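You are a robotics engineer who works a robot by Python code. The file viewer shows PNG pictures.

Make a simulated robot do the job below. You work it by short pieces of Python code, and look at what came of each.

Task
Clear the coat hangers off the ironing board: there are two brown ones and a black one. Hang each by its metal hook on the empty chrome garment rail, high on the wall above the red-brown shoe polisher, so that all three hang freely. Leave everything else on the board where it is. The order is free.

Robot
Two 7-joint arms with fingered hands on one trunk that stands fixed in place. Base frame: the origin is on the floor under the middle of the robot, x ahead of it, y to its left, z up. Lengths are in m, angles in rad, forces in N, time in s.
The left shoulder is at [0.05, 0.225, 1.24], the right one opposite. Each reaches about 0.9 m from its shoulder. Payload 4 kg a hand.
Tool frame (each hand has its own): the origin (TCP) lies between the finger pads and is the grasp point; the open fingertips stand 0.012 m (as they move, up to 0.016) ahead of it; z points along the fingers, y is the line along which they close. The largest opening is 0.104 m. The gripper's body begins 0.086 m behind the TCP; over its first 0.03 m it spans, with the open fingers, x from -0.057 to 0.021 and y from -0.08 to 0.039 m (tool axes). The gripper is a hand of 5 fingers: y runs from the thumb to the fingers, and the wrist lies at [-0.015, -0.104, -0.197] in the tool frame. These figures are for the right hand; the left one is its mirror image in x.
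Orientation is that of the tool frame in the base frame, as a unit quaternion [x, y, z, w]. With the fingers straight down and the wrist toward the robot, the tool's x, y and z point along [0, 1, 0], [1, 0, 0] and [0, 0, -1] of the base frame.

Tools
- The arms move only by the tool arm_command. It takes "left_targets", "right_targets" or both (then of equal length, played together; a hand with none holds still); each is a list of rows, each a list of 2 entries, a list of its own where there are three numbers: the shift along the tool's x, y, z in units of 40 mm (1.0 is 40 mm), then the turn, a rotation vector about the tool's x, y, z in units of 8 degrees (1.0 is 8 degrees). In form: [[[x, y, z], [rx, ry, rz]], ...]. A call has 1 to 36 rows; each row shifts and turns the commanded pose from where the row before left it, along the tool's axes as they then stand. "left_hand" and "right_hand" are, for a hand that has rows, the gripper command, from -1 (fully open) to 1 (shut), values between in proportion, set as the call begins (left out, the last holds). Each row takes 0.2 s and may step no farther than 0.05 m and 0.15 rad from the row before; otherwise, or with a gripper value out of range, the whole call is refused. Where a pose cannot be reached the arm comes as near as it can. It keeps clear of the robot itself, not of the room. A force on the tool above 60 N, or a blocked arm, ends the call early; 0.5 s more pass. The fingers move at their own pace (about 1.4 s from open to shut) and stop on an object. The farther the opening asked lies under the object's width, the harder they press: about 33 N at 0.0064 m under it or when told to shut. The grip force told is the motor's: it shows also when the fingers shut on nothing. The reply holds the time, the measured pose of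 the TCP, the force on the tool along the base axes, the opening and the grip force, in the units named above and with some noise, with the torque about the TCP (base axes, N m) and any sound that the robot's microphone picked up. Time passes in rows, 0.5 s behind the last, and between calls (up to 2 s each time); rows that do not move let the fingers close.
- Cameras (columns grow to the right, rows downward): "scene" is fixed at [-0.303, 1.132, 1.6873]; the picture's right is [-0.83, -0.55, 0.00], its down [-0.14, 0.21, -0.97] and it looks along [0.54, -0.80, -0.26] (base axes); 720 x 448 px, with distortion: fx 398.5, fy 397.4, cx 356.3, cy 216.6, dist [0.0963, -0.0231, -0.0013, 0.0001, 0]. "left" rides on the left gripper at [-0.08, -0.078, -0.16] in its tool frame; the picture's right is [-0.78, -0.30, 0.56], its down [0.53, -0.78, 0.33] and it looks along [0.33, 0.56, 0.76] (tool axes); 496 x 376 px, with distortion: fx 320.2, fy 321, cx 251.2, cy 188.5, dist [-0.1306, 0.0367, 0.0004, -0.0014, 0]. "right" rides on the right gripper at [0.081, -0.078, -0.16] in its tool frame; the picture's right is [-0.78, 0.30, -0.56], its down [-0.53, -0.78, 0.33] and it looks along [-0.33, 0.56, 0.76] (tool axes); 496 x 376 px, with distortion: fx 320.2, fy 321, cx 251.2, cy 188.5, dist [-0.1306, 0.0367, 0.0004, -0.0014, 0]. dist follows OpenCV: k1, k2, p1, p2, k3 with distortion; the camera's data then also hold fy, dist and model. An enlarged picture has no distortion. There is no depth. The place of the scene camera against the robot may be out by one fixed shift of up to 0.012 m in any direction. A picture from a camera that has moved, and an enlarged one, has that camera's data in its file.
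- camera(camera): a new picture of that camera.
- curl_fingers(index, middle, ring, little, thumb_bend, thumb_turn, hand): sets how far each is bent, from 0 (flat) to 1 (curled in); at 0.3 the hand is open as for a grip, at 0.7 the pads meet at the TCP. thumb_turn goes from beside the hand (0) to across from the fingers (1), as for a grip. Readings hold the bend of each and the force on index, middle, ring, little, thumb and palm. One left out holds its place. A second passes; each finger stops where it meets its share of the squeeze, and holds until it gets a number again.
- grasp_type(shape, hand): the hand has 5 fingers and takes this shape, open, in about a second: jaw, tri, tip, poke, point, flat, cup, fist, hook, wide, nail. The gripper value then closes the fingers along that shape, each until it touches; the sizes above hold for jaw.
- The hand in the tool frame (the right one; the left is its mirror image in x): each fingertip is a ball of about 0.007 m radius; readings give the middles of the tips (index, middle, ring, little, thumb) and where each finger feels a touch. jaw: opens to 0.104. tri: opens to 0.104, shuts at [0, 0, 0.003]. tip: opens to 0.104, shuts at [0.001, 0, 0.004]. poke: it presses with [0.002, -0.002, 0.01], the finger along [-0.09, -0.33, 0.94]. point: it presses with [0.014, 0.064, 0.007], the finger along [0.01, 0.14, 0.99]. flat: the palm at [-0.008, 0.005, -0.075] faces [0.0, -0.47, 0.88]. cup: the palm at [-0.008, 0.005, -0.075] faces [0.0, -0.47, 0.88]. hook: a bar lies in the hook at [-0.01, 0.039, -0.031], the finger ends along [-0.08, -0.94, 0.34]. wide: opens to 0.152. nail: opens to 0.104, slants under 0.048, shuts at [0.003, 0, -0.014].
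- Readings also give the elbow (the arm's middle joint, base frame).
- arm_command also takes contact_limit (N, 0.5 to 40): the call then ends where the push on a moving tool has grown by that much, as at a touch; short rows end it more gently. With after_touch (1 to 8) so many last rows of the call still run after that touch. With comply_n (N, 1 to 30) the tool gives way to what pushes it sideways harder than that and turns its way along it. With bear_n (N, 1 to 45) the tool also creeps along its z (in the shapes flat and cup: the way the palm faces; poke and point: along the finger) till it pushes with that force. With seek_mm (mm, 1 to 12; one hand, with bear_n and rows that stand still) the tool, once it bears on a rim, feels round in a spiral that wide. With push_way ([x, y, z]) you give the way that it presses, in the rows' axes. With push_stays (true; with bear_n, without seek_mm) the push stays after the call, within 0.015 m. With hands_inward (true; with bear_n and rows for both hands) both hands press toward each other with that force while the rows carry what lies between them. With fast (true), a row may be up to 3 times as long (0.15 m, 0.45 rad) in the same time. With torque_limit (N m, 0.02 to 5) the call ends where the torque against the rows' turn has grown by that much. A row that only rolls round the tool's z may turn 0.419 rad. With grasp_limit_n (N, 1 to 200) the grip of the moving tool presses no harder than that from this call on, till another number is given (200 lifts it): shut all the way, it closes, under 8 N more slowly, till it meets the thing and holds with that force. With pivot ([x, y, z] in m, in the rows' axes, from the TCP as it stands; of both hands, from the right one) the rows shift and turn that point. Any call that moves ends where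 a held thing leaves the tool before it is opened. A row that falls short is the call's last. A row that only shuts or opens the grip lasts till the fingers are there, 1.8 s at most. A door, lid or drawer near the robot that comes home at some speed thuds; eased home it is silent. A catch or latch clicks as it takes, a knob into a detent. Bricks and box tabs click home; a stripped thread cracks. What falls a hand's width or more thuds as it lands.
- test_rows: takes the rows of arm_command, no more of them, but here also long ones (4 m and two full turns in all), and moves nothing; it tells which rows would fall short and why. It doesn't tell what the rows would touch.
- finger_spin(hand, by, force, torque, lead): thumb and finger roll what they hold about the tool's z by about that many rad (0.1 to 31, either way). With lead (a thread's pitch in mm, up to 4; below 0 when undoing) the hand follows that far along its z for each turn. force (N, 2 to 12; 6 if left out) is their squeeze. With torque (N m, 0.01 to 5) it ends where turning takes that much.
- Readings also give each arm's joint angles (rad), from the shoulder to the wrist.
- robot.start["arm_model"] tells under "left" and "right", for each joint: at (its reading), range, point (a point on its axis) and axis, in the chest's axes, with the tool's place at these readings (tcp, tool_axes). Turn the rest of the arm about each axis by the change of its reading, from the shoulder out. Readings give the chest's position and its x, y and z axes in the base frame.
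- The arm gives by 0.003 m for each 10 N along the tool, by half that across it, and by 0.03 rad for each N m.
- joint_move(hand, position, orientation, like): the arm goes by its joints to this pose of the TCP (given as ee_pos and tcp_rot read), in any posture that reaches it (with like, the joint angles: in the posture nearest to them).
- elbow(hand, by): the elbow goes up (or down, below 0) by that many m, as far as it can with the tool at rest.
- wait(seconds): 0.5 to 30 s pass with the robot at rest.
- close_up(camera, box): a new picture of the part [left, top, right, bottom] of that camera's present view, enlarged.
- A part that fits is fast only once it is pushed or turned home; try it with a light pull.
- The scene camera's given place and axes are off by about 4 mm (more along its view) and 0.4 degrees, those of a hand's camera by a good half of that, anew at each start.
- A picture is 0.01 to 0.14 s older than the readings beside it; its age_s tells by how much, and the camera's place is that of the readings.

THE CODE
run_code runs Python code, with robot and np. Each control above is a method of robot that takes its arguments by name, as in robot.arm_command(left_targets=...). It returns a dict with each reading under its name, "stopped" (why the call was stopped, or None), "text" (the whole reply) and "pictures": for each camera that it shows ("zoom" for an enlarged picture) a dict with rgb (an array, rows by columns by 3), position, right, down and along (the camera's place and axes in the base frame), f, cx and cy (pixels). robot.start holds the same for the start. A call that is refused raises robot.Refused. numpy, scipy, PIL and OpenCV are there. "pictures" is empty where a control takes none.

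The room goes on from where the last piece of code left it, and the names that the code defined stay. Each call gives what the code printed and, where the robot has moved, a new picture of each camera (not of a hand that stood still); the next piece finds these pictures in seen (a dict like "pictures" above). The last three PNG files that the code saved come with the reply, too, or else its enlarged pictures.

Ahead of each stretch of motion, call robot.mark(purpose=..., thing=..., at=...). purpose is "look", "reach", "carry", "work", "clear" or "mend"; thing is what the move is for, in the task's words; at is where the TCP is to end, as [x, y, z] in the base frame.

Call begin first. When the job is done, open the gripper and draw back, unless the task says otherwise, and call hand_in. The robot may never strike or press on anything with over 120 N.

Request:
begin()

```text
The code runs in /workdir/runs/start0.
time: 0.0
left_ee_pos: [0.5382, 0.226, 1.4426]
left_tcp_rot: [0.707, 0.707, 0.001, 0.0]
left_force: [0.7, 0.3, -0.4]
left_ft_torque: [-0.06, -0.02, 0.02]
left_finger_gap: 0.1042
left_grasp_force: 0.1
left_shape: jaw
left_bend: [0.3, 0.3, 0.3, 0.3, 0.3, 0.97]
left_finger forces: [0.0, 0.1, 0.0, 0.0, 0.0, 0.0]
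left_fingertips: [[-0.0059, 0.0578, 0.0026], [0.0114, 0.0591, 0.0037], [0.0278, 0.06, 0.0004], [0.0435, 0.0576, -0.0196], [0.0002, -0.0587, 0.0015]]
left_joint angles: [2.292, 0.677, -1.429, 1.356, -1.553, 1.766, -2.457]
left_elbow: [0.2601, 0.4307, 1.4298]
right_ee_pos: [0.5381, -0.2254, 1.4431]
right_tcp_rot: [0.707, 0.707, 0.001, -0.001]
right_force: [0.3, -0.2, 0.5]
right_ft_torque: [0.04, -0.03, 0.02]
right_finger_gap: 0.1033
right_grasp_force: 0.1
right_shape: jaw
right_bend: [0.3, 0.3, 0.3, 0.3, 0.3, 0.97]
right_finger forces: [0.0, 0.0, 0.1, 0.0, 0.0, 0.0]
right_fingertips: [[0.0063, 0.0585, 0.0039], [-0.0114, 0.0594, 0.0035], [-0.0277, 0.0596, -0.0004], [-0.0424, 0.0581, -0.0189], [-0.0006, -0.0595, 0.0022]]
right_joint angles: [2.154, 0.651, -1.201, 1.356, 1.447, -1.883, 0.679]
right_elbow: [0.2862, -0.4208, 1.4068]
chest position: [-0.0002, 0.0007, 1.2402]
chest axes: [[1.0, 0.0, 0.0], [0.0, 1.0, 0.0], [0.0, 0.0, 1.0]]
at 0 s; pictures: scene, right, left
```

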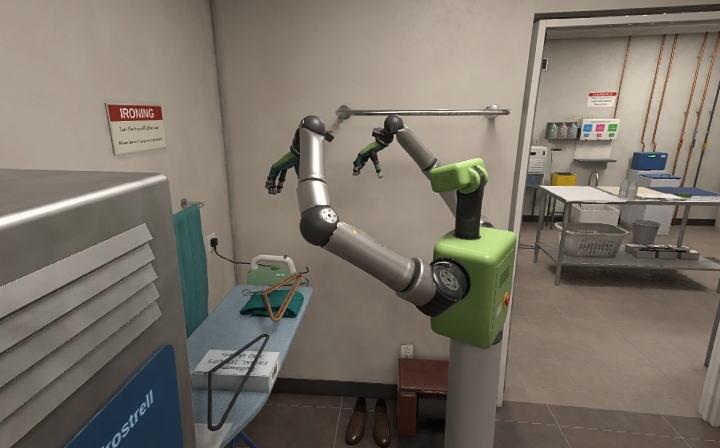

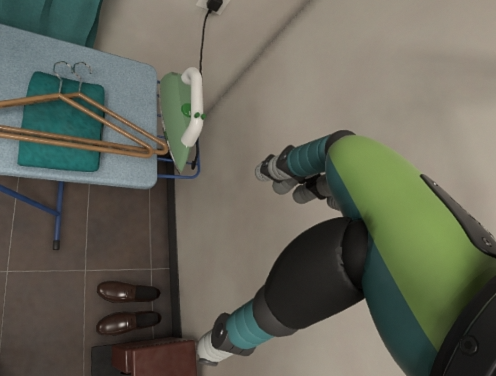

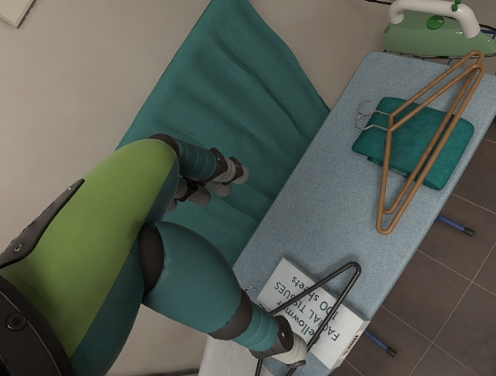

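```python
import numpy as np, cv2, json
from PIL import Image
print(robot.start.keys())
for k,v in robot.start['pictures'].items():
    print(k,{a:b for a,b in v.items() if a!='rgb'})
print(robot.start['arm_model'])
def save(p,name,s=1):
    im=Image.fromarray(np.asarray(p['rgb']).astype(np.uint8))
    if s!=1: im=im.resize((im.width*s,im.height*s),Image.LANCZOS)
    im.save(name)
Z={}
def zoom(name,cam,box):
    r=robot.close_up(camera=cam,box=box)
    p=r['pictures']['zoom']; Z[name]=p; save(p,name+'.png'); 
    print(name,p['rgb'].shape,{a:b for a,b in p.items() if a!='rgb'})
    return p
zoom('s_brown','scene',[225,245,335,335])
zoom('s_black','scene',[180,320,300,440])
zoom('s_rail','scene',[320,70,530,170])
```

```text
dict_keys(['stopped', 'text', 'time', 'left_ee_pos', 'left_tcp_rot', 'left_force', 'left_ft_torque', 'left_finger_gap', 'left_grasp_force', 'left_shape', 'left_bend', 'left_finger forces', 'left_fingertips', 'left_joint angles', 'left_elbow', 'right_ee_pos', 'right_tcp_rot', 'right_force', 'right_ft_torque', 'right_finger_gap', 'right_grasp_force', 'right_shape', 'right_bend', 'right_finger forces', 'right_fingertips', 'right_joint angles', 'right_elbow', 'chest position', 'chest axes', 'pictures', 'arm_model'])
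scene {'position': array([-0.303 ,  1.132 ,  1.6873]), 'right': array([-0.8326, -0.5539,  0.    ]), 'down': array([-0.1424,  0.214 , -0.9664]), 'along': array([ 0.5353, -0.8046, -0.2571]), 'f': 398.5, 'cx': 356.3, 'cy': 216.6, 'fy': 397.4, 'dist': array([ 0.0963, -0.0231, -0.0013,  0.0001,  0.    ]), 'model': 'radial', 'age_s': 0.033}
right {'position': array([ 0.4617, -0.1447,  1.6028]), 'right': array([ 0.2962, -0.7765,  0.5562]), 'down': array([-0.7773, -0.5344, -0.3321]), 'along': array([ 0.5551, -0.3339, -0.7618]), 'f': 320.2, 'cx': 251.2, 'cy': 188.5, 'fy': 321.0, 'dist': array([-0.1306,  0.0367,  0.0004, -0.0014,  0.    ]), 'model': 'radial', 'age_s': 0.028}
left {'position': array([0.4609, 0.1447, 1.6024]), 'right': array([-0.2961, -0.7768, -0.5558]), 'down': array([-0.7772,  0.5341, -0.3326]), 'along': array([ 0.5552,  0.3335, -0.762 ]), 'f': 320.2, 'cx': 251.2, 'cy': 188.5, 'fy': 321.0, 'dist': array([-0.1306,  0.0367,  0.0004, -0.0014,  0.    ]), 'model': 'radial', 'age_s': 0.046}
{'left': {'at': [2.29144, 0.67789, -1.4303, 1.35612, -1.55299, 1.76627, -2.45725], 'range': [[-1.15192, 2.96706], [-0.40143, 2.56563], [-2.56563, 2.56563], [0.03491, 2.51327], [-2.86234, 2.86234], [-2.00713, 2.00713], [-3.00197, 3.00197]], 'point': [[0.05, 0.155, 0.0], [0.05, 0.225, 0.0], [0.1115, 0.2909, 0.054], [0.2623, 0.4291, 0.1902], [0.324, 0.3792, 0.2627], [0.434, 0.2401, 0.4002], [0.4671, 0.2401, 0.3563]], 'axis': [[0.0, -1.0, 0.0], [-0.6598, 0.0, 0.7514], [-0.5853, -0.6272, -0.5139], [0.7193, -0.1091, -0.6861], [-0.4903, 0.6198, -0.6127], [0.5048, 0.775, 0.3801], [-0.6016, 0.0002, 0.7988]], 'slides': [False, False, False, False, False, False, False], 'tcp': [0.5384, 0.225, 0.2029], 'tool_axes': [[-0.0001, 1.0, -0.0003], [1.0, 0.0001, -0.0002], [-0.0002, -0.0003, -1.0]]}, 'right':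 {'at': [2.15426, 0.65031, -1.20044, 1.35595, 1.44723, -1.88391, 0.67823], 'range': [[-1.15192, 2.96706], [-0.40143, 2.56563], [-2.56563, 2.56563], [0.03491, 2.51327], [-2.86234, 2.86234], [-2.00713, 2.00713], [-3.00197, 3.00197]], 'point': [[0.05, -0.155, 0.0], [0.05, -0.225, 0.0], [0.1198, -0.2886, 0.046], [0.2879, -0.422, 0.1657], [0.3428, -0.3741, 0.2448], [0.4341, -0.2404, 0.4001], [0.4672, -0.2404, 0.3562]], 'axis': [[0.0, -1.0, 0.0], [0.5509, 0.0, -0.8346], [0.6643, -0.6054, 0.4384], [-0.6964, -0.288, 0.6574], [0.407, 0.5959, 0.6923], [0.5009, -0.7794, 0.3764], [0.6013, 0.0005, -0.799]], 'slides': [False, False, False, False, False, False, False], 'tcp': [0.5384, -0.2252, 0.2028], 'tool_axes': [[0.0006, 1.0, 0.0011], [1.0, -0.0006, -0.0006], [-0.0006, 0.0011, -1.0]]}}
s_brown (450, 720, 3) {'position': array([-0.303 ,  1.132 ,  1.6873]), 'right': array([-0.8326, -0.5539,  0.    ]), 'down': array([-0.1424,  0.214 , -0.9664]), 'along': array([ 0.5353, -0.8046, -0.2571]), 'f': 1999.9, 'cx': 739.1, 'cy': -141.7, 'age_s': 0.033}
s_black (450, 720, 3) {'position': array([-0.303 ,  1.132 ,  1.6873]), 'right': array([-0.8326, -0.5539,  0.    ]), 'down': array([-0.1424,  0.214 , -0.9664]), 'along': array([ 0.5353, -0.8046, -0.2571]), 'f': 1536.2, 'cx': 798.2, 'cy': -391.5, 'age_s': 0.033}
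s_rail (450, 720, 3) {'position': array([-0.303 ,  1.132 ,  1.6873]), 'right': array([-0.8326, -0.5539,  0.    ]), 'down': array([-0.1424,  0.214 , -0.9664]), 'along': array([ 0.5353, -0.8046, -0.2571]), 'f': 1387.9, 'cx': 125.9, 'cy': 557.0, 'age_s': 0.033}
at 0 s; pictures: s_brown.png, s_black.png, s_rail.png
```

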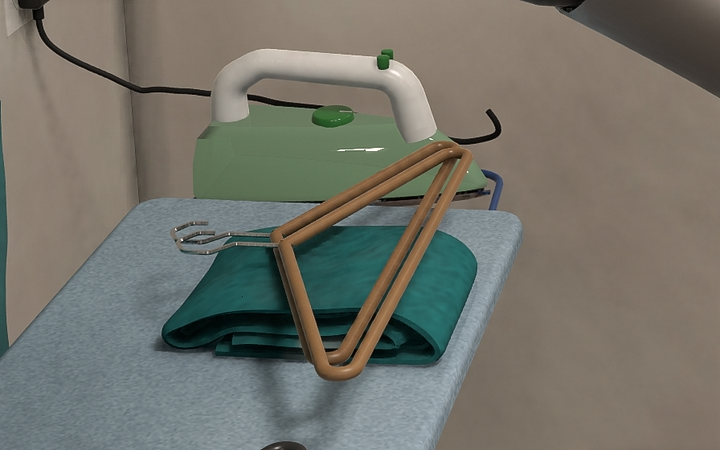

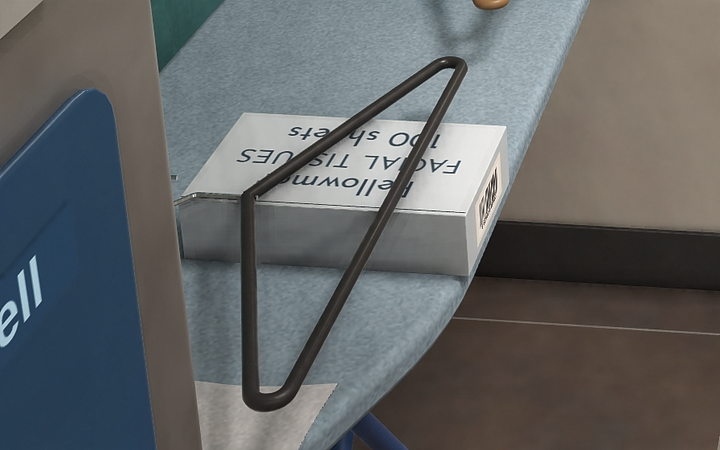

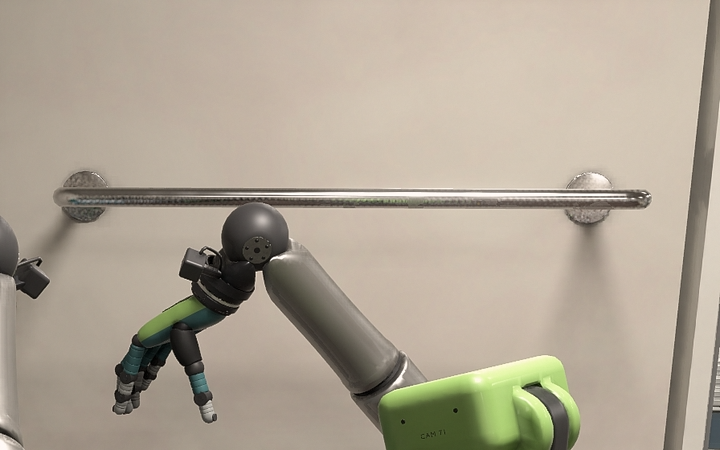

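```python
zoom('r_brown','right',[0,40,190,180])
zoom('l_brown','left',[330,40,496,245])
zoom('l_black','left',[220,240,400,376])
```

```text
r_brown (375, 496, 3) {'position': array([ 0.4617, -0.1447,  1.6028]), 'right': array([ 0.2962, -0.7765,  0.5562]), 'down': array([-0.7773, -0.5344, -0.3321]), 'along': array([ 0.5551, -0.3339, -0.7618]), 'f': 739.4, 'cx': 637.8, 'cy': 385.9, 'age_s': 0.028}
l_brown (375, 496, 3) {'position': array([0.4609, 0.1447, 1.6024]), 'right': array([-0.2961, -0.7768, -0.5558]), 'down': array([-0.7772,  0.5341, -0.3326]), 'along': array([ 0.5552,  0.3335, -0.762 ]), 'f': 534.1, 'cx': 29.0, 'cy': 273.3, 'age_s': 0.046}
l_black (375, 496, 3) {'position': array([0.4609, 0.1447, 1.6024]), 'right': array([-0.2961, -0.7768, -0.5558]), 'down': array([-0.7772,  0.5341, -0.3326]), 'along': array([ 0.5552,  0.3335, -0.762 ]), 'f': 804.2, 'cx': 87.3, 'cy': -129.7, 'age_s': 0.046}
at 0 s; pictures: r_brown.png, l_brown.png, l_black.png
```

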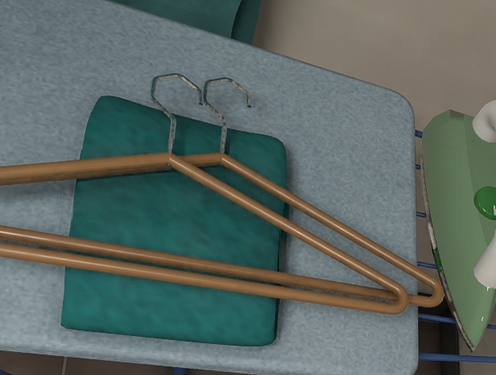

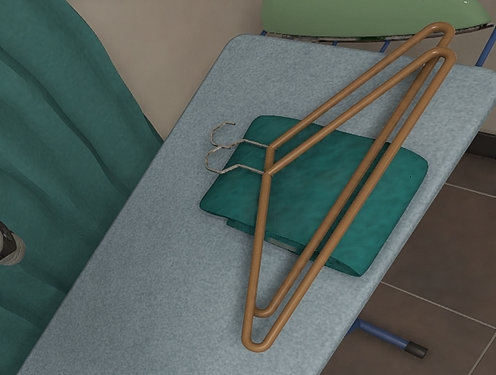

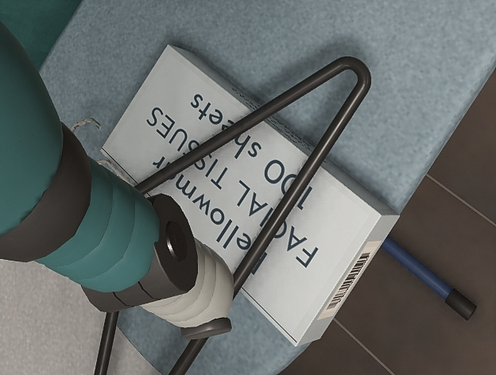

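```python
def ray(p,u,v):
    f=p['f']; fy=p.get('fy',f)
    if 'dist' in p and p['dist'] is not None:
        K=np.array([[f,0,p['cx']],[0,fy,p['cy']],[0,0,1.]])
        xy=cv2.undistortPointsIter(np.array([[[u,v]]],float),K,np.array(p['dist'],float),None,None,(3,50,1e-9))[0,0]
    else: xy=np.array([(u-p['cx'])/f,(v-p['cy'])/fy])
    d=np.array(p['along'])+xy[0]*np.array(p['right'])+xy[1]*np.array(p['down'])
    return np.array(p['position'],float),d/np.linalg.norm(d)
def proj(p,X):
    X=np.atleast_2d(X)-p['position']
    c=np.stack([X@p['right'],X@p['down'],X@p['along']],1)
    x=c[:,0]/c[:,2];y=c[:,1]/c[:,2]
    if 'dist' in p:
        k1,k2,p1,p2,k3=p['dist'];r2=x*x+y*y;k=1+k1*r2+k2*r2*r2+k3*r2**3
        x,y=x*k+2*p1*x*y+p2*(r2+2*x*x),y*k+p1*(r2+2*y*y)+2*p2*x*y
    return np.stack([p['f']*x+p['cx'],p.get('fy',p['f'])*y+p['cy']],1)
def tri(*obs):
    A=np.zeros((3,3));b=np.zeros(3);rs=[]
    for p,u,v in obs:
        if isinstance(p,str):p=Z[p]
        o,d=ray(p,u,v);M=np.eye(3)-np.outer(d,d);A+=M;b+=M@o;rs.append((o,M))
    X=np.linalg.solve(A,b)
    return X.round(4),[round(float(np.linalg.norm(M@(X-o))),4) for o,M in rs]
def onplane(p,u,v,ax,val):
    if isinstance(p,str):p=Z[p]
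    o,d=ray(p,u,v);return (o+d*(val-o[ax])/d[ax]).round(4)
S0=robot.start['pictures']
print('top apex',tri(('s_brown',285,243),('r_brown',171,159),('l_brown',268,174)))
print('low apex',tri(('s_brown',277,237),('r_brown',223,158),('l_brown',272,148)))
print('top far end',tri(('s_brown',466,152),('r_brown',403,298),('l_brown',448,53)))
print('low far end',tri(('s_brown',448,146),('r_brown',438,295),('l_brown',447,28)))
print('top near end',tri(('s_brown',337,374),('l_brown',254,347)))
print('low near end',tri(('s_brown',330,361),('l_brown',261,313)))
print('black far end',tri(('s_black',455,62),('l_black',355,64)))
print('box corner',tri(('s_black',244,113),('l_black',167,45)))
print('box corner',tri(('s_black',505,126),('l_black',385,214)))
print('box corner',tri(('s_black',465,213),('l_black',299,345)))
print('board corner',tri(('s_brown',516,215),('l_brown',494,80)))
zoom('r_hook','right',[45,50,105,105])
zoom('l_hook','left',[345,90,405,140])
zoom('s_hook','scene',[235,275,285,310])
```

```text
top apex (array([0.8573, 0.0658, 0.9453]), [0.0044, 0.0022, 0.0031])
low apex (array([0.896 , 0.0406, 0.9314]), [0.0029, 0.0011, 0.0028])
top far end (array([ 0.8619, -0.1621,  0.9472]), [0.0003, 0.0029, 0.0031])
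low far end (array([ 0.9018, -0.1883,  0.9324]), [0.0053, 0.0016, 0.0039])
top near end (array([0.6676, 0.1973, 0.9462]), [0.0037, 0.0037])
low near end (array([0.7037, 0.1698, 0.9331]), [0.0031, 0.0031])
black far end (array([0.6361, 0.2771, 0.9367]), [0.0007, 0.0007])
box corner (array([0.7328, 0.4278, 0.9306]), [0.0024, 0.0024])
box corner (array([0.5336, 0.3142, 0.9287]), [0.0048, 0.0048])
box corner (array([0.4756, 0.4179, 0.9307]), [0.0045, 0.0045])
board corner (array([ 0.8358, -0.2011,  0.8751]), [0.0012, 0.0012])
r_hook (375, 496, 3) {'position': array([ 0.4617, -0.1447,  1.6028]), 'right': array([ 0.2962, -0.7765,  0.5562]), 'down': array([-0.7773, -0.5344, -0.3321]), 'along': array([ 0.5551, -0.3339, -0.7618]), 'f': 1918.2, 'cx': 1365.4, 'cy': 892.1, 'age_s': 0.028}
l_hook (375, 496, 3) {'position': array([0.4609, 0.1447, 1.6024]), 'right': array([-0.2961, -0.7768, -0.5558]), 'down': array([-0.7772,  0.5341, -0.3326]), 'along': array([ 0.5552,  0.3335, -0.762 ]), 'f': 2242.7, 'cx': -649.5, 'cy': 719.5, 'age_s': 0.046}
s_hook (450, 720, 3) {'position': array([-0.303 ,  1.132 ,  1.6873]), 'right': array([-0.8326, -0.5539,  0.    ]), 'down': array([-0.1424,  0.214 , -0.9664]), 'along': array([ 0.5353, -0.8046, -0.2571]), 'f': 5130.1, 'cx': 1588.5, 'cy': -747.3, 'age_s': 0.033}
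at 0 s; pictures: r_hook.png, l_hook.png, s_hook.png
```

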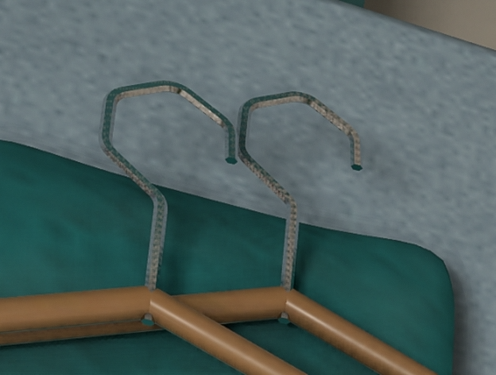

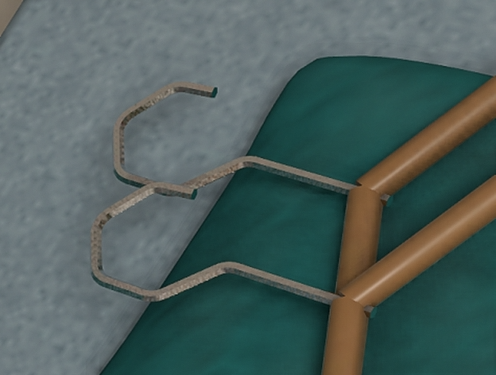

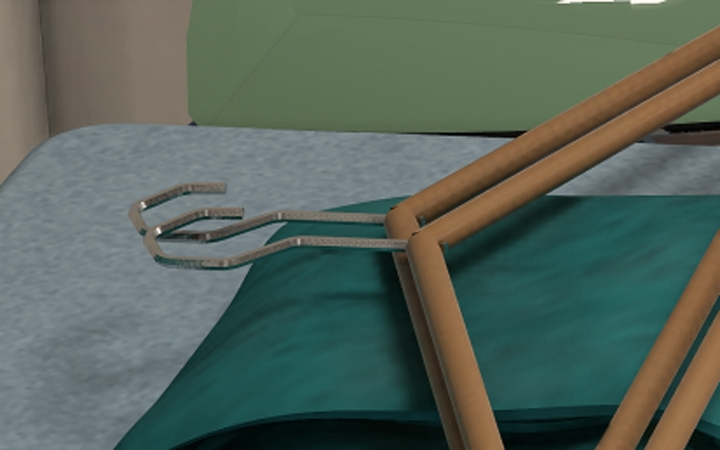

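```python
zoom('s_floor','scene',[260,330,520,448])
zoom('s_railL','scene',[325,92,385,130])
zoom('s_railR','scene',[465,92,525,130])
```

```text
s_floor (450, 720, 3) {'position': array([-0.303 ,  1.132 ,  1.6873]), 'right': array([-0.8326, -0.5539,  0.    ]), 'down': array([-0.1424,  0.214 , -0.9664]), 'along': array([ 0.5353, -0.8046, -0.2571]), 'f': 1123.0, 'cx': 268.1, 'cy': -191.5, 'age_s': 0.033}
s_railL (450, 720, 3) {'position': array([-0.303 ,  1.132 ,  1.6873]), 'right': array([-0.8326, -0.5539,  0.    ]), 'down': array([-0.1424,  0.214 , -0.9664]), 'along': array([ 0.5353, -0.8046, -0.2571]), 'f': 4806.0, 'cx': 375.6, 'cy': 1491.1, 'age_s': 0.033}
s_railR (450, 720, 3) {'position': array([-0.303 ,  1.132 ,  1.6873]), 'right': array([-0.8326, -0.5539,  0.    ]), 'down': array([-0.1424,  0.214 , -0.9664]), 'along': array([ 0.5353, -0.8046, -0.2571]), 'f': 4733.8, 'cx': -1257.1, 'cy': 1459.0, 'age_s': 0.033}
at 0 s; pictures: s_floor.png, s_railL.png, s_railR.png
```

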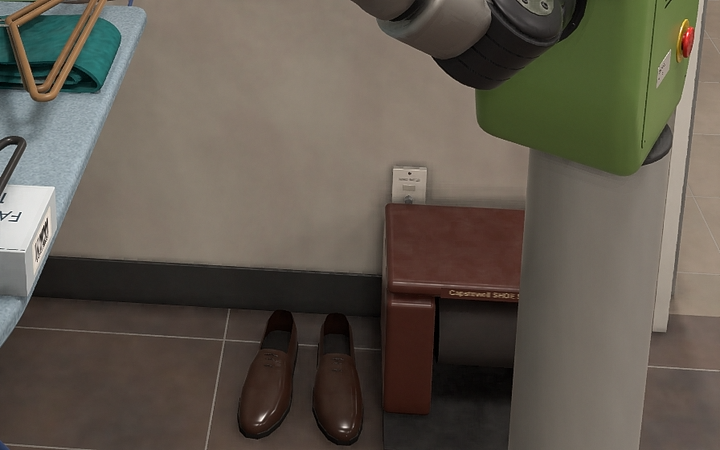

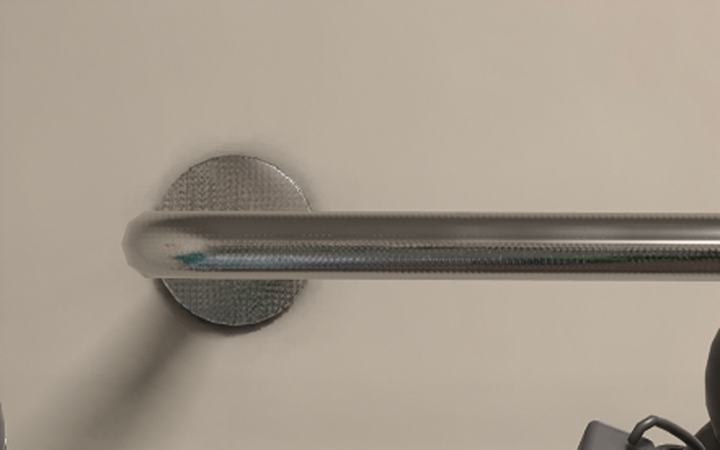

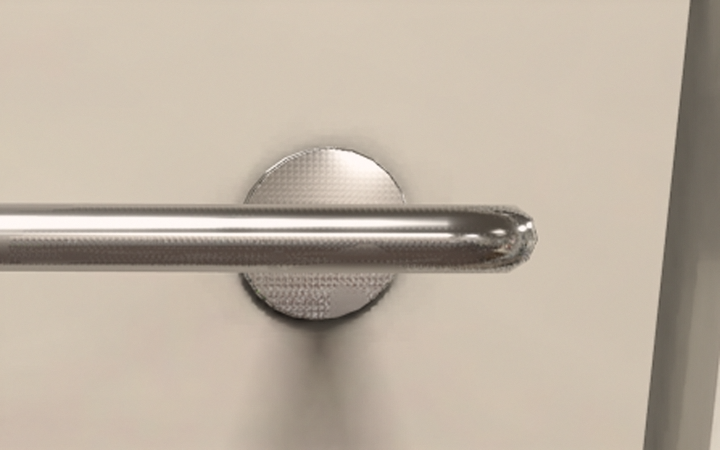

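```python
a=onplane('s_floor',40,297,2,0);b=onplane('s_floor',378,316,2,0);print(a,b)
d=(a-b);d/=np.linalg.norm(d);print(d,np.degrees(np.arctan2(d[1],d[0])))
print(onplane('s_floor',30,327,2,0),onplane('s_floor',380,349,2,0),onplane('s_floor',715,370,2,0))
print(onplane('s_floor',229,310,2,0),onplane('s_floor',206,448,2,0))
R0=S0['right']
for uv in [(168,100),(170,200),(171,270),(173,330)]: print(onplane(R0,*uv,2,0))
# tile line in right cam
for uv in [(2,271),(165,269),(149,200),(153,330),(88,190),(84,370)]: print('t',onplane(R0,*uv,2,0))
def onpl(p,u,v,n,c):
    if isinstance(p,str):p=Z[p]
    o,d=ray(p,u,v);return o+d*(c-o@n)/(d@n)
n=np.array([-d[1],d[0],0]);print('n',n, a@n)
c=a@n-0.015
mL=onpl('s_railL',235,240,n,c);mR=onpl('s_railR',325,233,n,c);print(mL,mR,np.linalg.norm(mL-mR))
for so in [0.15,0.2,0.25,0.28,0.3,0.35]:
    eL=onpl('s_railL',158,244,n,c+so);eR=onpl('s_railR',505,238,n,c+so)
    print(so,eL.round(3),eR.round(3),(eL-mL)@d,(eR-mR)@d)
```

```text
[ 1.2971 -0.3599  0.    ] [ 0.6441 -0.7213  0.    ]
[0.87493984 0.48423164 0.        ] 28.962143525256494
[ 1.247  -0.2795  0.    ] [ 0.5936 -0.6361  0.    ] [-4.000e-04 -9.604e-01  0.000e+00]
[ 0.9238 -0.5579  0.    ] [ 0.7424 -0.2307  0.    ]
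[ 1.8277 -0.1024  0.    ]
[ 1.2516 -0.4156  0.    ]
[ 0.9145 -0.5893  0.    ]
[ 0.6547 -0.7255  0.    ]
t [0.5699 0.0632 0.    ]
t [ 0.9045 -0.5584  0.    ]
t [ 1.1866 -0.3169  0.    ]
t [ 0.6173 -0.6321  0.    ]
t [ 1.0622 -0.0353  0.    ]
t [ 0.357  -0.4255  0.    ]
n [-0.48423164  0.87493984  0.        ] -0.9429877028667678
[ 0.91377377 -0.58919426  1.67603137] [ 0.27971562 -0.94011098  1.67379157] 0.7246911719173964
0.15 [ 0.853 -0.451  1.675] [ 0.178 -0.825  1.673] 0.01401050461576647 -0.033056069937047565
0.2 [ 0.824 -0.41   1.676] [ 0.166 -0.775  1.673] 0.007708711057148109 -0.01951986787091391
0.25 [ 0.794 -0.37   1.676] [ 0.153 -0.724  1.674] 0.001406917498529734 -0.005983665804780199
0.28 [ 0.776 -0.345  1.676] [ 0.146 -0.694  1.674] -0.002374158636641226 0.002138055434899985
0.3 [ 0.764 -0.329  1.676] [ 0.141 -0.674  1.674] -0.004894876060088412 0.00755253626135351
0.35 [ 0.734 -0.288  1.677] [ 0.129 -0.624  1.674] -0.011196669618706787 0.021088738327487127
at 0 s; pictures: none, as the robot has not moved
```

```python
ang=np.radians(28.8)
D=np.array([np.cos(ang),np.sin(ang),0]);N=np.array([-np.sin(ang),np.cos(ang),0]);U=np.array([0,0,1.])
RM=np.stack([D,N,U],1)
def room(X): return (np.asarray(X)@RM).round(4)
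def base(r): return RM@np.asarray(r,float)
def T(name,*o):
    X,e=tri(*o);print(name,room(X),e);return X
top=[('tip',(231,160),(195,194),(243,213)),('v1',(230,128),(155,188),(203,213)),('v2',(176,87),(101,219),(150,235)),('v3',(113,92),(98,274),(160,260)),('v4',(106,145),(153,295),(222,264)),('v5',(160,199),(224,267),(297,242)),('apex',(153,300),(350,305),(422,245))]
for nm,r,l,s in top: T('top '+nm,('r_hook',*r),('l_hook',*l),('s_hook',*s))
for nm,r,l,s in top: T('top2 '+nm,('r_hook',*r),('l_hook',*l))
low=[('tip',(357,167),(215,92),(226,188)),('v1',(355,137),(176,87),(187,188)),('v2',(303,97),(121,120),(135,211)),('v3',(247,104),(120,175),(143,234)),('v5',(293,205),(246,161),(281,217)),('apex',(287,300),(368,195),(402,220))]
for nm,r,l,s in low: T('low '+nm,('r_hook',*r),('l_hook',*l),('s_hook',*s))
T('top far end',('s_brown',466,152),('r_brown',403,298),('l_brown',448,53))
T('low far end',('s_brown',448,146),('r_brown',438,295),('l_brown',447,28))
T('top near end',('s_brown',337,374),('l_brown',254,347))
T('low near end',('s_brown',330,361),('l_brown',261,313))
T('black far end',('s_black',455,62),('l_black',355,64))
for uv in [(267,404),(248,197),(455,62),(298,385),(455,85)]: print('black',uv,room(onplane('s_black',*uv,2,0.9367)))
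for uv in [(244,113),(505,126),(465,213)]: print('box',room(onplane('s_black',*uv,2,0.93)))
for uv in [(62,325),(275,343),(287,145),(100,98),(66,240),(282,270)]: print('towel',room(onplane('r_brown',*uv,2,0.92)))
for uv in [(0,232),(300,277),(0,252),(300,299)]: print('bars',room(onplane('r_brown',*uv,2,0.932)),room(onplane('r_brown',*uv,2,0.945)))
zoom('s_rhand','scene',[335,110,415,185])
zoom('s_lhand','scene',[250,110,340,200])
zoom('l_blackhook','left',[230,270,290,320])
```

```text
top tip [ 0.8507 -0.3737  0.9435] [0.0018, 0.0025, 0.0035]
top v1 [ 0.864  -0.3721  0.9437] [0.002, 0.0026, 0.0032]
top v2 [ 0.8755 -0.3554  0.9435] [0.0016, 0.0022, 0.0035]
top v3 [ 0.8653 -0.3373  0.9438] [0.0014, 0.0027, 0.0036]
top v4 [ 0.8441 -0.3371  0.9429] [0.0021, 0.0027, 0.0044]
top v5 [ 0.8263 -0.3537  0.9439] [0.002, 0.0023, 0.0029]
top apex [ 0.7842 -0.3548  0.944 ] [0.0017, 0.0031, 0.0036]
top2 tip [ 0.852  -0.3747  0.9384] [0.0008, 0.0008]
top2 v1 [ 0.8672 -0.3735  0.9363] [0.0009, 0.0009]
top2 v2 [ 0.876  -0.3559  0.9398] [0.0006, 0.0006]
top2 v3 [ 0.8655 -0.3377  0.9403] [0.001, 0.001]
top2 v4 [ 0.8446 -0.3377  0.9383] [0.0007, 0.0007]
top2 v5 [ 0.8293 -0.3549  0.9364] [0.0007, 0.0007]
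top2 apex [ 0.7853 -0.3557  0.9385] [0.0014, 0.0014]
low tip [ 0.8714 -0.4145  0.9324] [0.0019, 0.0023, 0.0035]
low v1 [ 0.8848 -0.4128  0.9326] [0.0021, 0.0024, 0.0033]
low v2 [ 0.8964 -0.3954  0.9323] [0.0017, 0.0019, 0.0031]
low v3 [ 0.8861 -0.3774  0.9323] [0.002, 0.003, 0.0042]
low v5 [ 0.8465 -0.3945  0.9327] [0.0018, 0.0021, 0.0027]
low apex [ 0.8043 -0.3949  0.933 ] [0.0016, 0.0029, 0.0033]
top far end [ 0.6772 -0.5573  0.9472] [0.0003, 0.0029, 0.0031]
low far end [ 0.6995 -0.5995  0.9324] [0.0053, 0.0016, 0.0039]
top near end [ 0.6801 -0.1487  0.9462] [0.0037, 0.0037]
low near end [ 0.6985 -0.1902  0.9331] [0.0031, 0.0031]
black far end [ 0.6909 -0.0636  0.9367] [0.0007, 0.0007]
black (267, 404) [0.6908 0.3441 0.9367]
black (248, 197) [0.7943 0.1392 0.9367]
black (455, 62) [ 0.6917 -0.064   0.9367]
black (298, 385) [0.6775 0.3265 0.9367]
black (455, 85) [ 0.6806 -0.0276  0.9367]
box [0.8517 0.0195 0.93  ]
box [0.6233 0.0194 0.93  ]
box [0.6233 0.1353 0.93  ]
towel [ 0.6227 -0.2974  0.92  ]
towel [ 0.6282 -0.4506  0.92  ]
towel [ 0.8452 -0.4526  0.92  ]
towel [ 0.8447 -0.2997  0.92  ]
towel [ 0.6982 -0.2916  0.92  ]
towel [ 0.7036 -0.4534  0.92  ]
bars [ 0.6895 -0.2523  0.932 ] [ 0.6826 -0.2541  0.945 ]
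bars [ 0.6929 -0.4672  0.932 ] [ 0.6859 -0.465   0.945 ]
bars [ 0.6723 -0.2544  0.932 ] [ 0.6658 -0.2563  0.945 ]
bars [ 0.6701 -0.468   0.932 ] [ 0.6636 -0.4657  0.945 ]
s_rhand (450, 720, 3) {'position': array([-0.303 ,  1.132 ,  1.6873]), 'right': array([-0.8326, -0.5539,  0.    ]), 'down': array([-0.1424,  0.214 , -0.9664]), 'along': array([ 0.5353, -0.8046, -0.2571]), 'f': 2405.6, 'cx': 247.6, 'cy': 640.3, 'age_s': 0.033}
s_lhand (450, 720, 3) {'position': array([-0.303 ,  1.132 ,  1.6873]), 'right': array([-0.8326, -0.5539,  0.    ]), 'down': array([-0.1424,  0.214 , -0.9664]), 'along': array([ 0.5353, -0.8046, -0.2571]), 'f': 2001.8, 'cx': 665.7, 'cy': 532.8, 'age_s': 0.033}
l_blackhook (375, 496, 3) {'position': array([0.4609, 0.1447, 1.6024]), 'right': array([-0.2961, -0.7768, -0.5558]), 'down': array([-0.7772,  0.5341, -0.3326]), 'along': array([ 0.5552,  0.3335, -0.762 ]), 'f': 2296.5, 'cx': 182.6, 'cy': -588.3, 'age_s': 0.046}
at 0 s; pictures: s_rhand.png, s_lhand.png, l_blackhook.png
```

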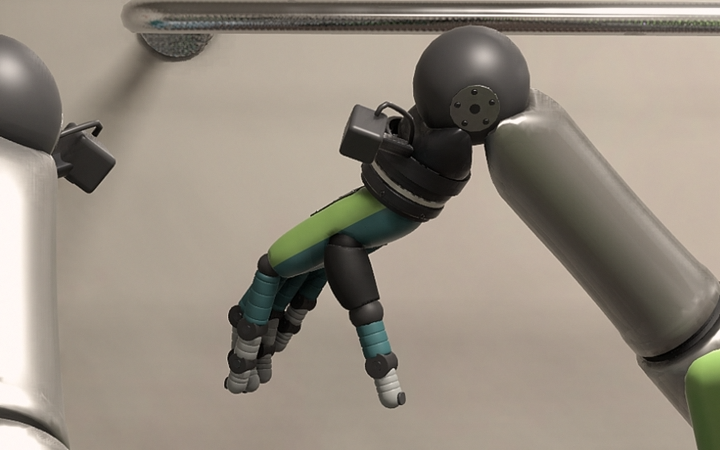

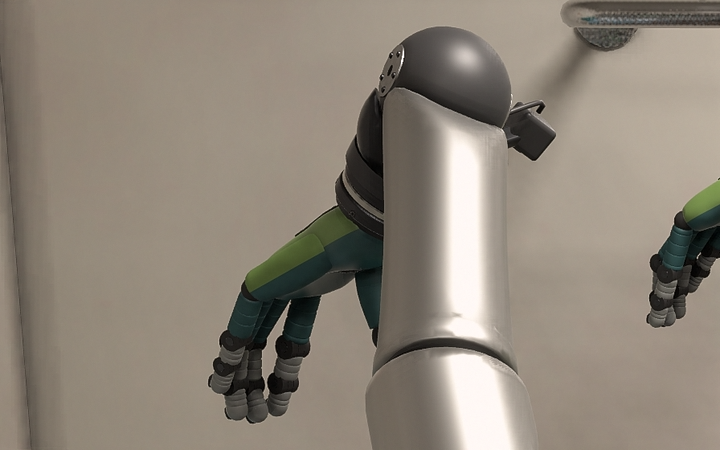

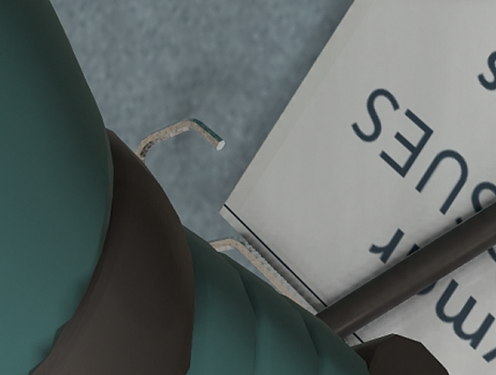

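```python
zoom('s_black2','scene',[180,350,250,394])
zoom('s_black3','scene',[170,395,256,448])
zoom('l_black2','left',[200,270,340,376])
```

```text
s_black2 (450, 720, 3) {'position': array([-0.303 ,  1.132 ,  1.6873]), 'right': array([-0.8326, -0.5539,  0.    ]), 'down': array([-0.1424,  0.214 , -0.9664]), 'along': array([ 0.5353, -0.8046, -0.2571]), 'f': 4123.3, 'cx': 1787.3, 'cy': -1351.8, 'age_s': 0.033}
s_black3 (450, 720, 3) {'position': array([-0.303 ,  1.132 ,  1.6873]), 'right': array([-0.8326, -0.5539,  0.    ]), 'down': array([-0.1424,  0.214 , -0.9664]), 'along': array([ 0.5353, -0.8046, -0.2571]), 'f': 3453.5, 'cx': 1562.4, 'cy': -1501.5, 'age_s': 0.033}
l_black2 (375, 496, 3) {'position': array([0.4609, 0.1447, 1.6024]), 'right': array([-0.2961, -0.7768, -0.5558]), 'down': array([-0.7772,  0.5341, -0.3326]), 'along': array([ 0.5552,  0.3335, -0.762 ]), 'f': 1040.3, 'cx': 182.0, 'cy': -266.5, 'age_s': 0.046}
at 0 s; pictures: s_black2.png, s_black3.png, l_black2.png
```

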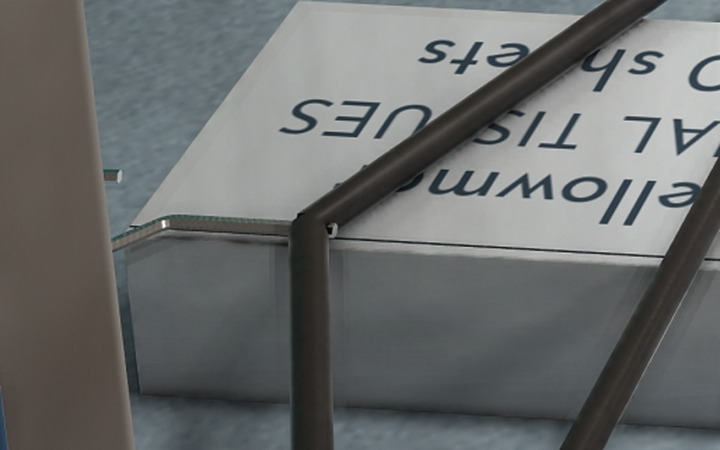

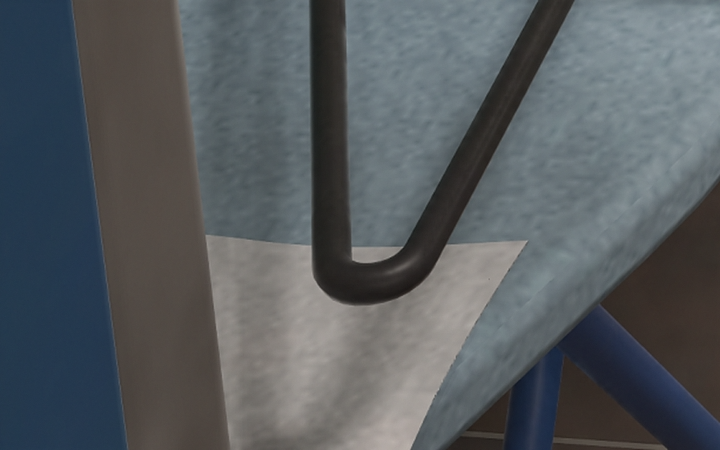

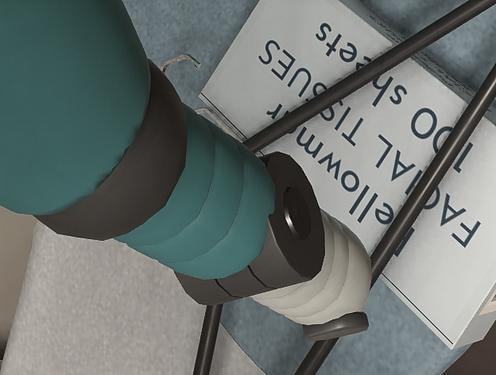

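```python
from scipy.spatial.transform import Rotation as Rot, Slerp
from scipy.optimize import least_squares
AM=robot.start['arm_model'];CH=np.array([0,0,1.24])
def fk(h,q,full=False):
    m=AM[h];R=np.eye(3);t=np.zeros(3);pts=[]
    for i in range(7):
        a=np.array(m['axis'][i]);a=a/np.linalg.norm(a);p=np.array(m['point'][i])
        pts.append(R@p+t+CH)
        Ri=Rot.from_rotvec(a*(q[i]-m['at'][i])).as_matrix()
        t=R@(p-Ri@p)+t;R=R@Ri
    P=R@np.array(m['tcp'])+t+CH;Rt=R@np.array(m['tool_axes']).T
    return (P,Rt,pts) if full else (P,Rt)
def ik(h,P,R,q0,w=0.02):
    lo,hi=np.array(AM[h]['range']).T;mid=(lo+hi)/2;half=(hi-lo)/2
    def f(q):
        p,r=fk(h,q)
        return np.r_[(p-P)*10,Rot.from_matrix(r@R.T).as_rotvec()*2,w*(q-q0),0.03*((q-mid)/half)**5]
    s=least_squares(f,np.clip(q0,lo+0.03,hi-0.03),bounds=(lo+0.02,hi-0.02))
    p,r,pts=fk(h,s.x,True)
    return s.x,np.linalg.norm(p-P),np.linalg.norm(Rot.from_matrix(r@R.T).as_rotvec()),pts
def rr(ax,deg): return Rot.from_rotvec(np.asarray(ax,float)*np.radians(deg)).as_matrix()
Rdown=np.stack([N,D,-U],1)     # fingers down, y along D
Rup=rr(N,-90)                   # takes D to U
print((Rup@D).round(2))
qL=np.array(AM['left']['at']);qR=np.array(AM['right']['at'])
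def chain(h,poses,q):
    for nm,P,R in poses:
        p0,r0=fk(h,q);sl=Slerp([0,1],Rot.from_matrix([r0,R]))
        for s in np.linspace(0,1,6)[1:]:
            q,e,er,pts=ik(h,p0+(P-p0)*s,sl(s).as_matrix(),q)
        print('  ',nm,q.round(2),'err',round(e,4),round(er,3),'elbow',room(pts[3]).round(2),'wrist',room(pts[5]).round(2))
    return q
for yaw,off,tilt,dh in [(30,0.13,0,0.44),(45,0.13,0,0.44),(45,0.10,0,0.44),(45,0.13,20,0.44),(60,0.13,0,0.44),(45,0.13,-15,0.44)]:
    Rg=rr(N,-tilt)@rr(D,-yaw)@Rdown
    print(yaw,off,tilt,dh,'z',room(Rg[:,2]))
    chain('left',[('grasp',base([0.675,0.14+off,0.937]),Rg),('lift',base([0.62,0.14+off-0.05,1.1]),Rg),('hang',base([dh,-0.686+off-0.005,1.675-0.165]),Rup@Rg)],qL)
for off,tilt,dh in [(0,25,0.3),(0,0,0.3),(0.12,0,0.15),(-0.12,20,0.15),(0,25,0.15)]:
    Rg=rr(N,-tilt)@Rdown
    print('R',off,tilt,dh,'z',room(Rg[:,2]))
    chain('right',[('grasp',base([0.675,-0.37+off,0.937]),Rg),('hang',base([dh,-0.686+off-0.005,1.675-0.165]),Rup@Rg)],qR)
```

```text
[0. 0. 1.]
30 0.13 0 0.44 z [-0.    -0.5   -0.866]
   grasp [ 1.56  1.72 -1.97  1.66 -1.34  0.37 -2.72] err 0.0001 0.001 elbow [0.29 0.5  1.23] wrist [0.57 0.38 1.1 ]
   lift [ 1.48  1.88 -1.43  2.02 -1.58  0.8  -2.3 ] err 0.0 0.0 elbow [0.24 0.51 1.25] wrist [0.52 0.33 1.26]
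   hang [ 2.31 -0.38 -2.03  0.98 -2.84  1.16 -1.19] err 0.0256 0.131 elbow [ 0.29 -0.07  1.45] wrist [ 0.28 -0.4   1.43]
45 0.13 0 0.44 z [ 0.     -0.7071 -0.7071]
   grasp [ 2.33  1.91 -2.55  1.58 -1.13  0.53 -2.98] err 0.0047 0.032 elbow [0.26 0.5  1.16] wrist [0.56 0.41 1.07]
   lift [ 1.87  1.95 -1.81  1.96 -1.36  0.72 -2.47] err 0.0 0.0 elbow [0.22 0.52 1.2 ] wrist [0.52 0.37 1.23]
   hang [ 2.38 -0.38 -2.18  1.01 -2.84  1.01 -0.89] err 0.0126 0.082 elbow [ 0.28 -0.06  1.46] wrist [ 0.31 -0.39  1.42]
45 0.1 0 0.44 z [ 0.     -0.7071 -0.7071]
   grasp [ 2.2   1.8  -2.55  1.63 -1.02  0.38 -2.98] err 0.0029 0.024 elbow [0.28 0.5  1.19] wrist [0.57 0.39 1.07]
   lift [ 1.71  1.9  -1.71  2.01 -1.42  0.63 -2.35] err 0.0 0.0 elbow [0.23 0.51 1.22] wrist [0.52 0.34 1.23]
   hang [ 2.33 -0.38 -2.11  0.93 -2.84  0.92 -0.99] err 0.0267 0.147 elbow [ 0.29 -0.07  1.45] wrist [ 0.31 -0.4   1.44]
45 0.13 20 0.44 z [ 0.2418 -0.7071 -0.6645]
   grasp [ 1.21  1.7  -1.94  1.6  -2.12 -0.46 -1.92] err 0.0 0.001 elbow [0.3  0.49 1.24] wrist [0.53 0.42 1.02]
   lift [ 0.83  2.04 -1.29  2.06 -2.   -0.19 -1.87] err 0.0 0.0 elbow [0.22 0.5  1.34] wrist [0.48 0.37 1.19]
   hang [ 1.56 -0.29 -0.75  0.84 -2.84 -0.1  -2.98] err 0.0243 0.431 elbow [ 0.39 -0.09  1.25] wrist [ 0.44 -0.36  1.42]
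60 0.13 0 0.44 z [-0.    -0.866 -0.5  ]
   grasp [ 2.95  2.41 -2.47  1.44 -1.49  1.07 -2.98] err 0.0037 0.041 elbow [0.24 0.4  0.99] wrist [0.57 0.44 1.03]
   lift [ 2.26  2.07 -2.11  1.89 -1.18  0.74 -2.63] err 0.0 0.0 elbow [0.21 0.5  1.14] wrist [0.52 0.4  1.19]
   hang [ 1.43 -0.38 -0.51  0.99 -2.84  0.14 -2.98] err 0.0154 0.255 elbow [ 0.37 -0.1   1.21] wrist [ 0.42 -0.35  1.42]
45 0.13 -15 0.44 z [-0.183  -0.7071 -0.683 ]
   grasp [ 2.1   1.68 -2.48  1.44 -0.82  0.65 -2.98] err 0.0005 0.005 elbow [0.31 0.49 1.21] wrist [0.61 0.42 1.09]
   lift [ 1.77  1.84 -1.69  1.83 -1.24  0.94 -2.39] err 0.0 0.0 elbow [0.25 0.51 1.22] wrist [0.55 0.37 1.25]
   hang [ 2.23 -0.38 -1.9   0.88 -2.84  1.05 -1.08] err 0.0007 0.003 elbow [ 0.3  -0.08  1.43] wrist [ 0.29 -0.41  1.44]
R 0 25 0.3 z [ 0.4226  0.     -0.9063]
   grasp [ 1.27  0.3  -1.54  1.05  0.68 -0.39  0.75] err 0.0 0.0 elbow [ 0.18 -0.45  1.14] wrist [ 0.5  -0.38  1.07]
   hang [ 0.92  0.96 -0.16  1.41  0.41  0.52  0.97] err 0.0 0.0 elbow [-0.05 -0.55  1.13] wrist [ 0.17 -0.71  1.33]
R 0 0 0.3 z [ 0.  0. -1.]
   grasp [ 1.38  0.03 -1.48  0.56  1.37 -0.81  0.05] err 0.0001 0.0 elbow [ 0.24 -0.38  1.18] wrist [ 0.57 -0.38  1.13]
   hang [ 1.01  0.92  0.07  1.43  2.04 -0.6  -0.78] err 0.0 0.0 elbow [-0.03 -0.56  1.14] wrist [ 0.1  -0.71  1.41]
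R 0.12 0 0.15 z [ 0.  0. -1.]
   grasp [ 1.4  -0.05 -1.59  0.77  1.19 -0.84  0.45] err 0.0 0.0 elbow [ 0.25 -0.35  1.18] wrist [ 0.57 -0.26  1.13]
   hang [ 1.67  1.89 -1.11  2.    0.74  0.31  1.24] err 0.0 0.0 elbow [-0.31 -0.47  1.24] wrist [-0.05 -0.59  1.41]
R -0.12 20 0.15 z [ 0.342  -0.     -0.9397]
   grasp [ 1.24  0.25 -1.26  0.64  1.47 -0.47 -0.32] err 0.0001 0.0 elbow [ 0.19 -0.44  1.14] wrist [ 0.51 -0.5   1.09]
   hang [ 1.15  0.78  0.59  0.99  2.12 -1.06 -1.13] err 0.0 0.0 elbow [ 0.01 -0.55  1.16] wrist [ 0.   -0.83  1.34]
R 0 25 0.15 z [ 0.4226  0.     -0.9063]
   grasp [ 1.27  0.3  -1.54  1.05  0.68 -0.39  0.75] err 0.0 0.0 elbow [ 0.18 -0.45  1.14] wrist [ 0.5  -0.38  1.07]
   hang [0.32 1.15 0.44 1.61 0.45 0.53 1.18] err 0.0 0.0 elbow [-0.17 -0.53  1.12] wrist [ 0.02 -0.71  1.33]
at 0 s; pictures: none, as the robot has not moved
```

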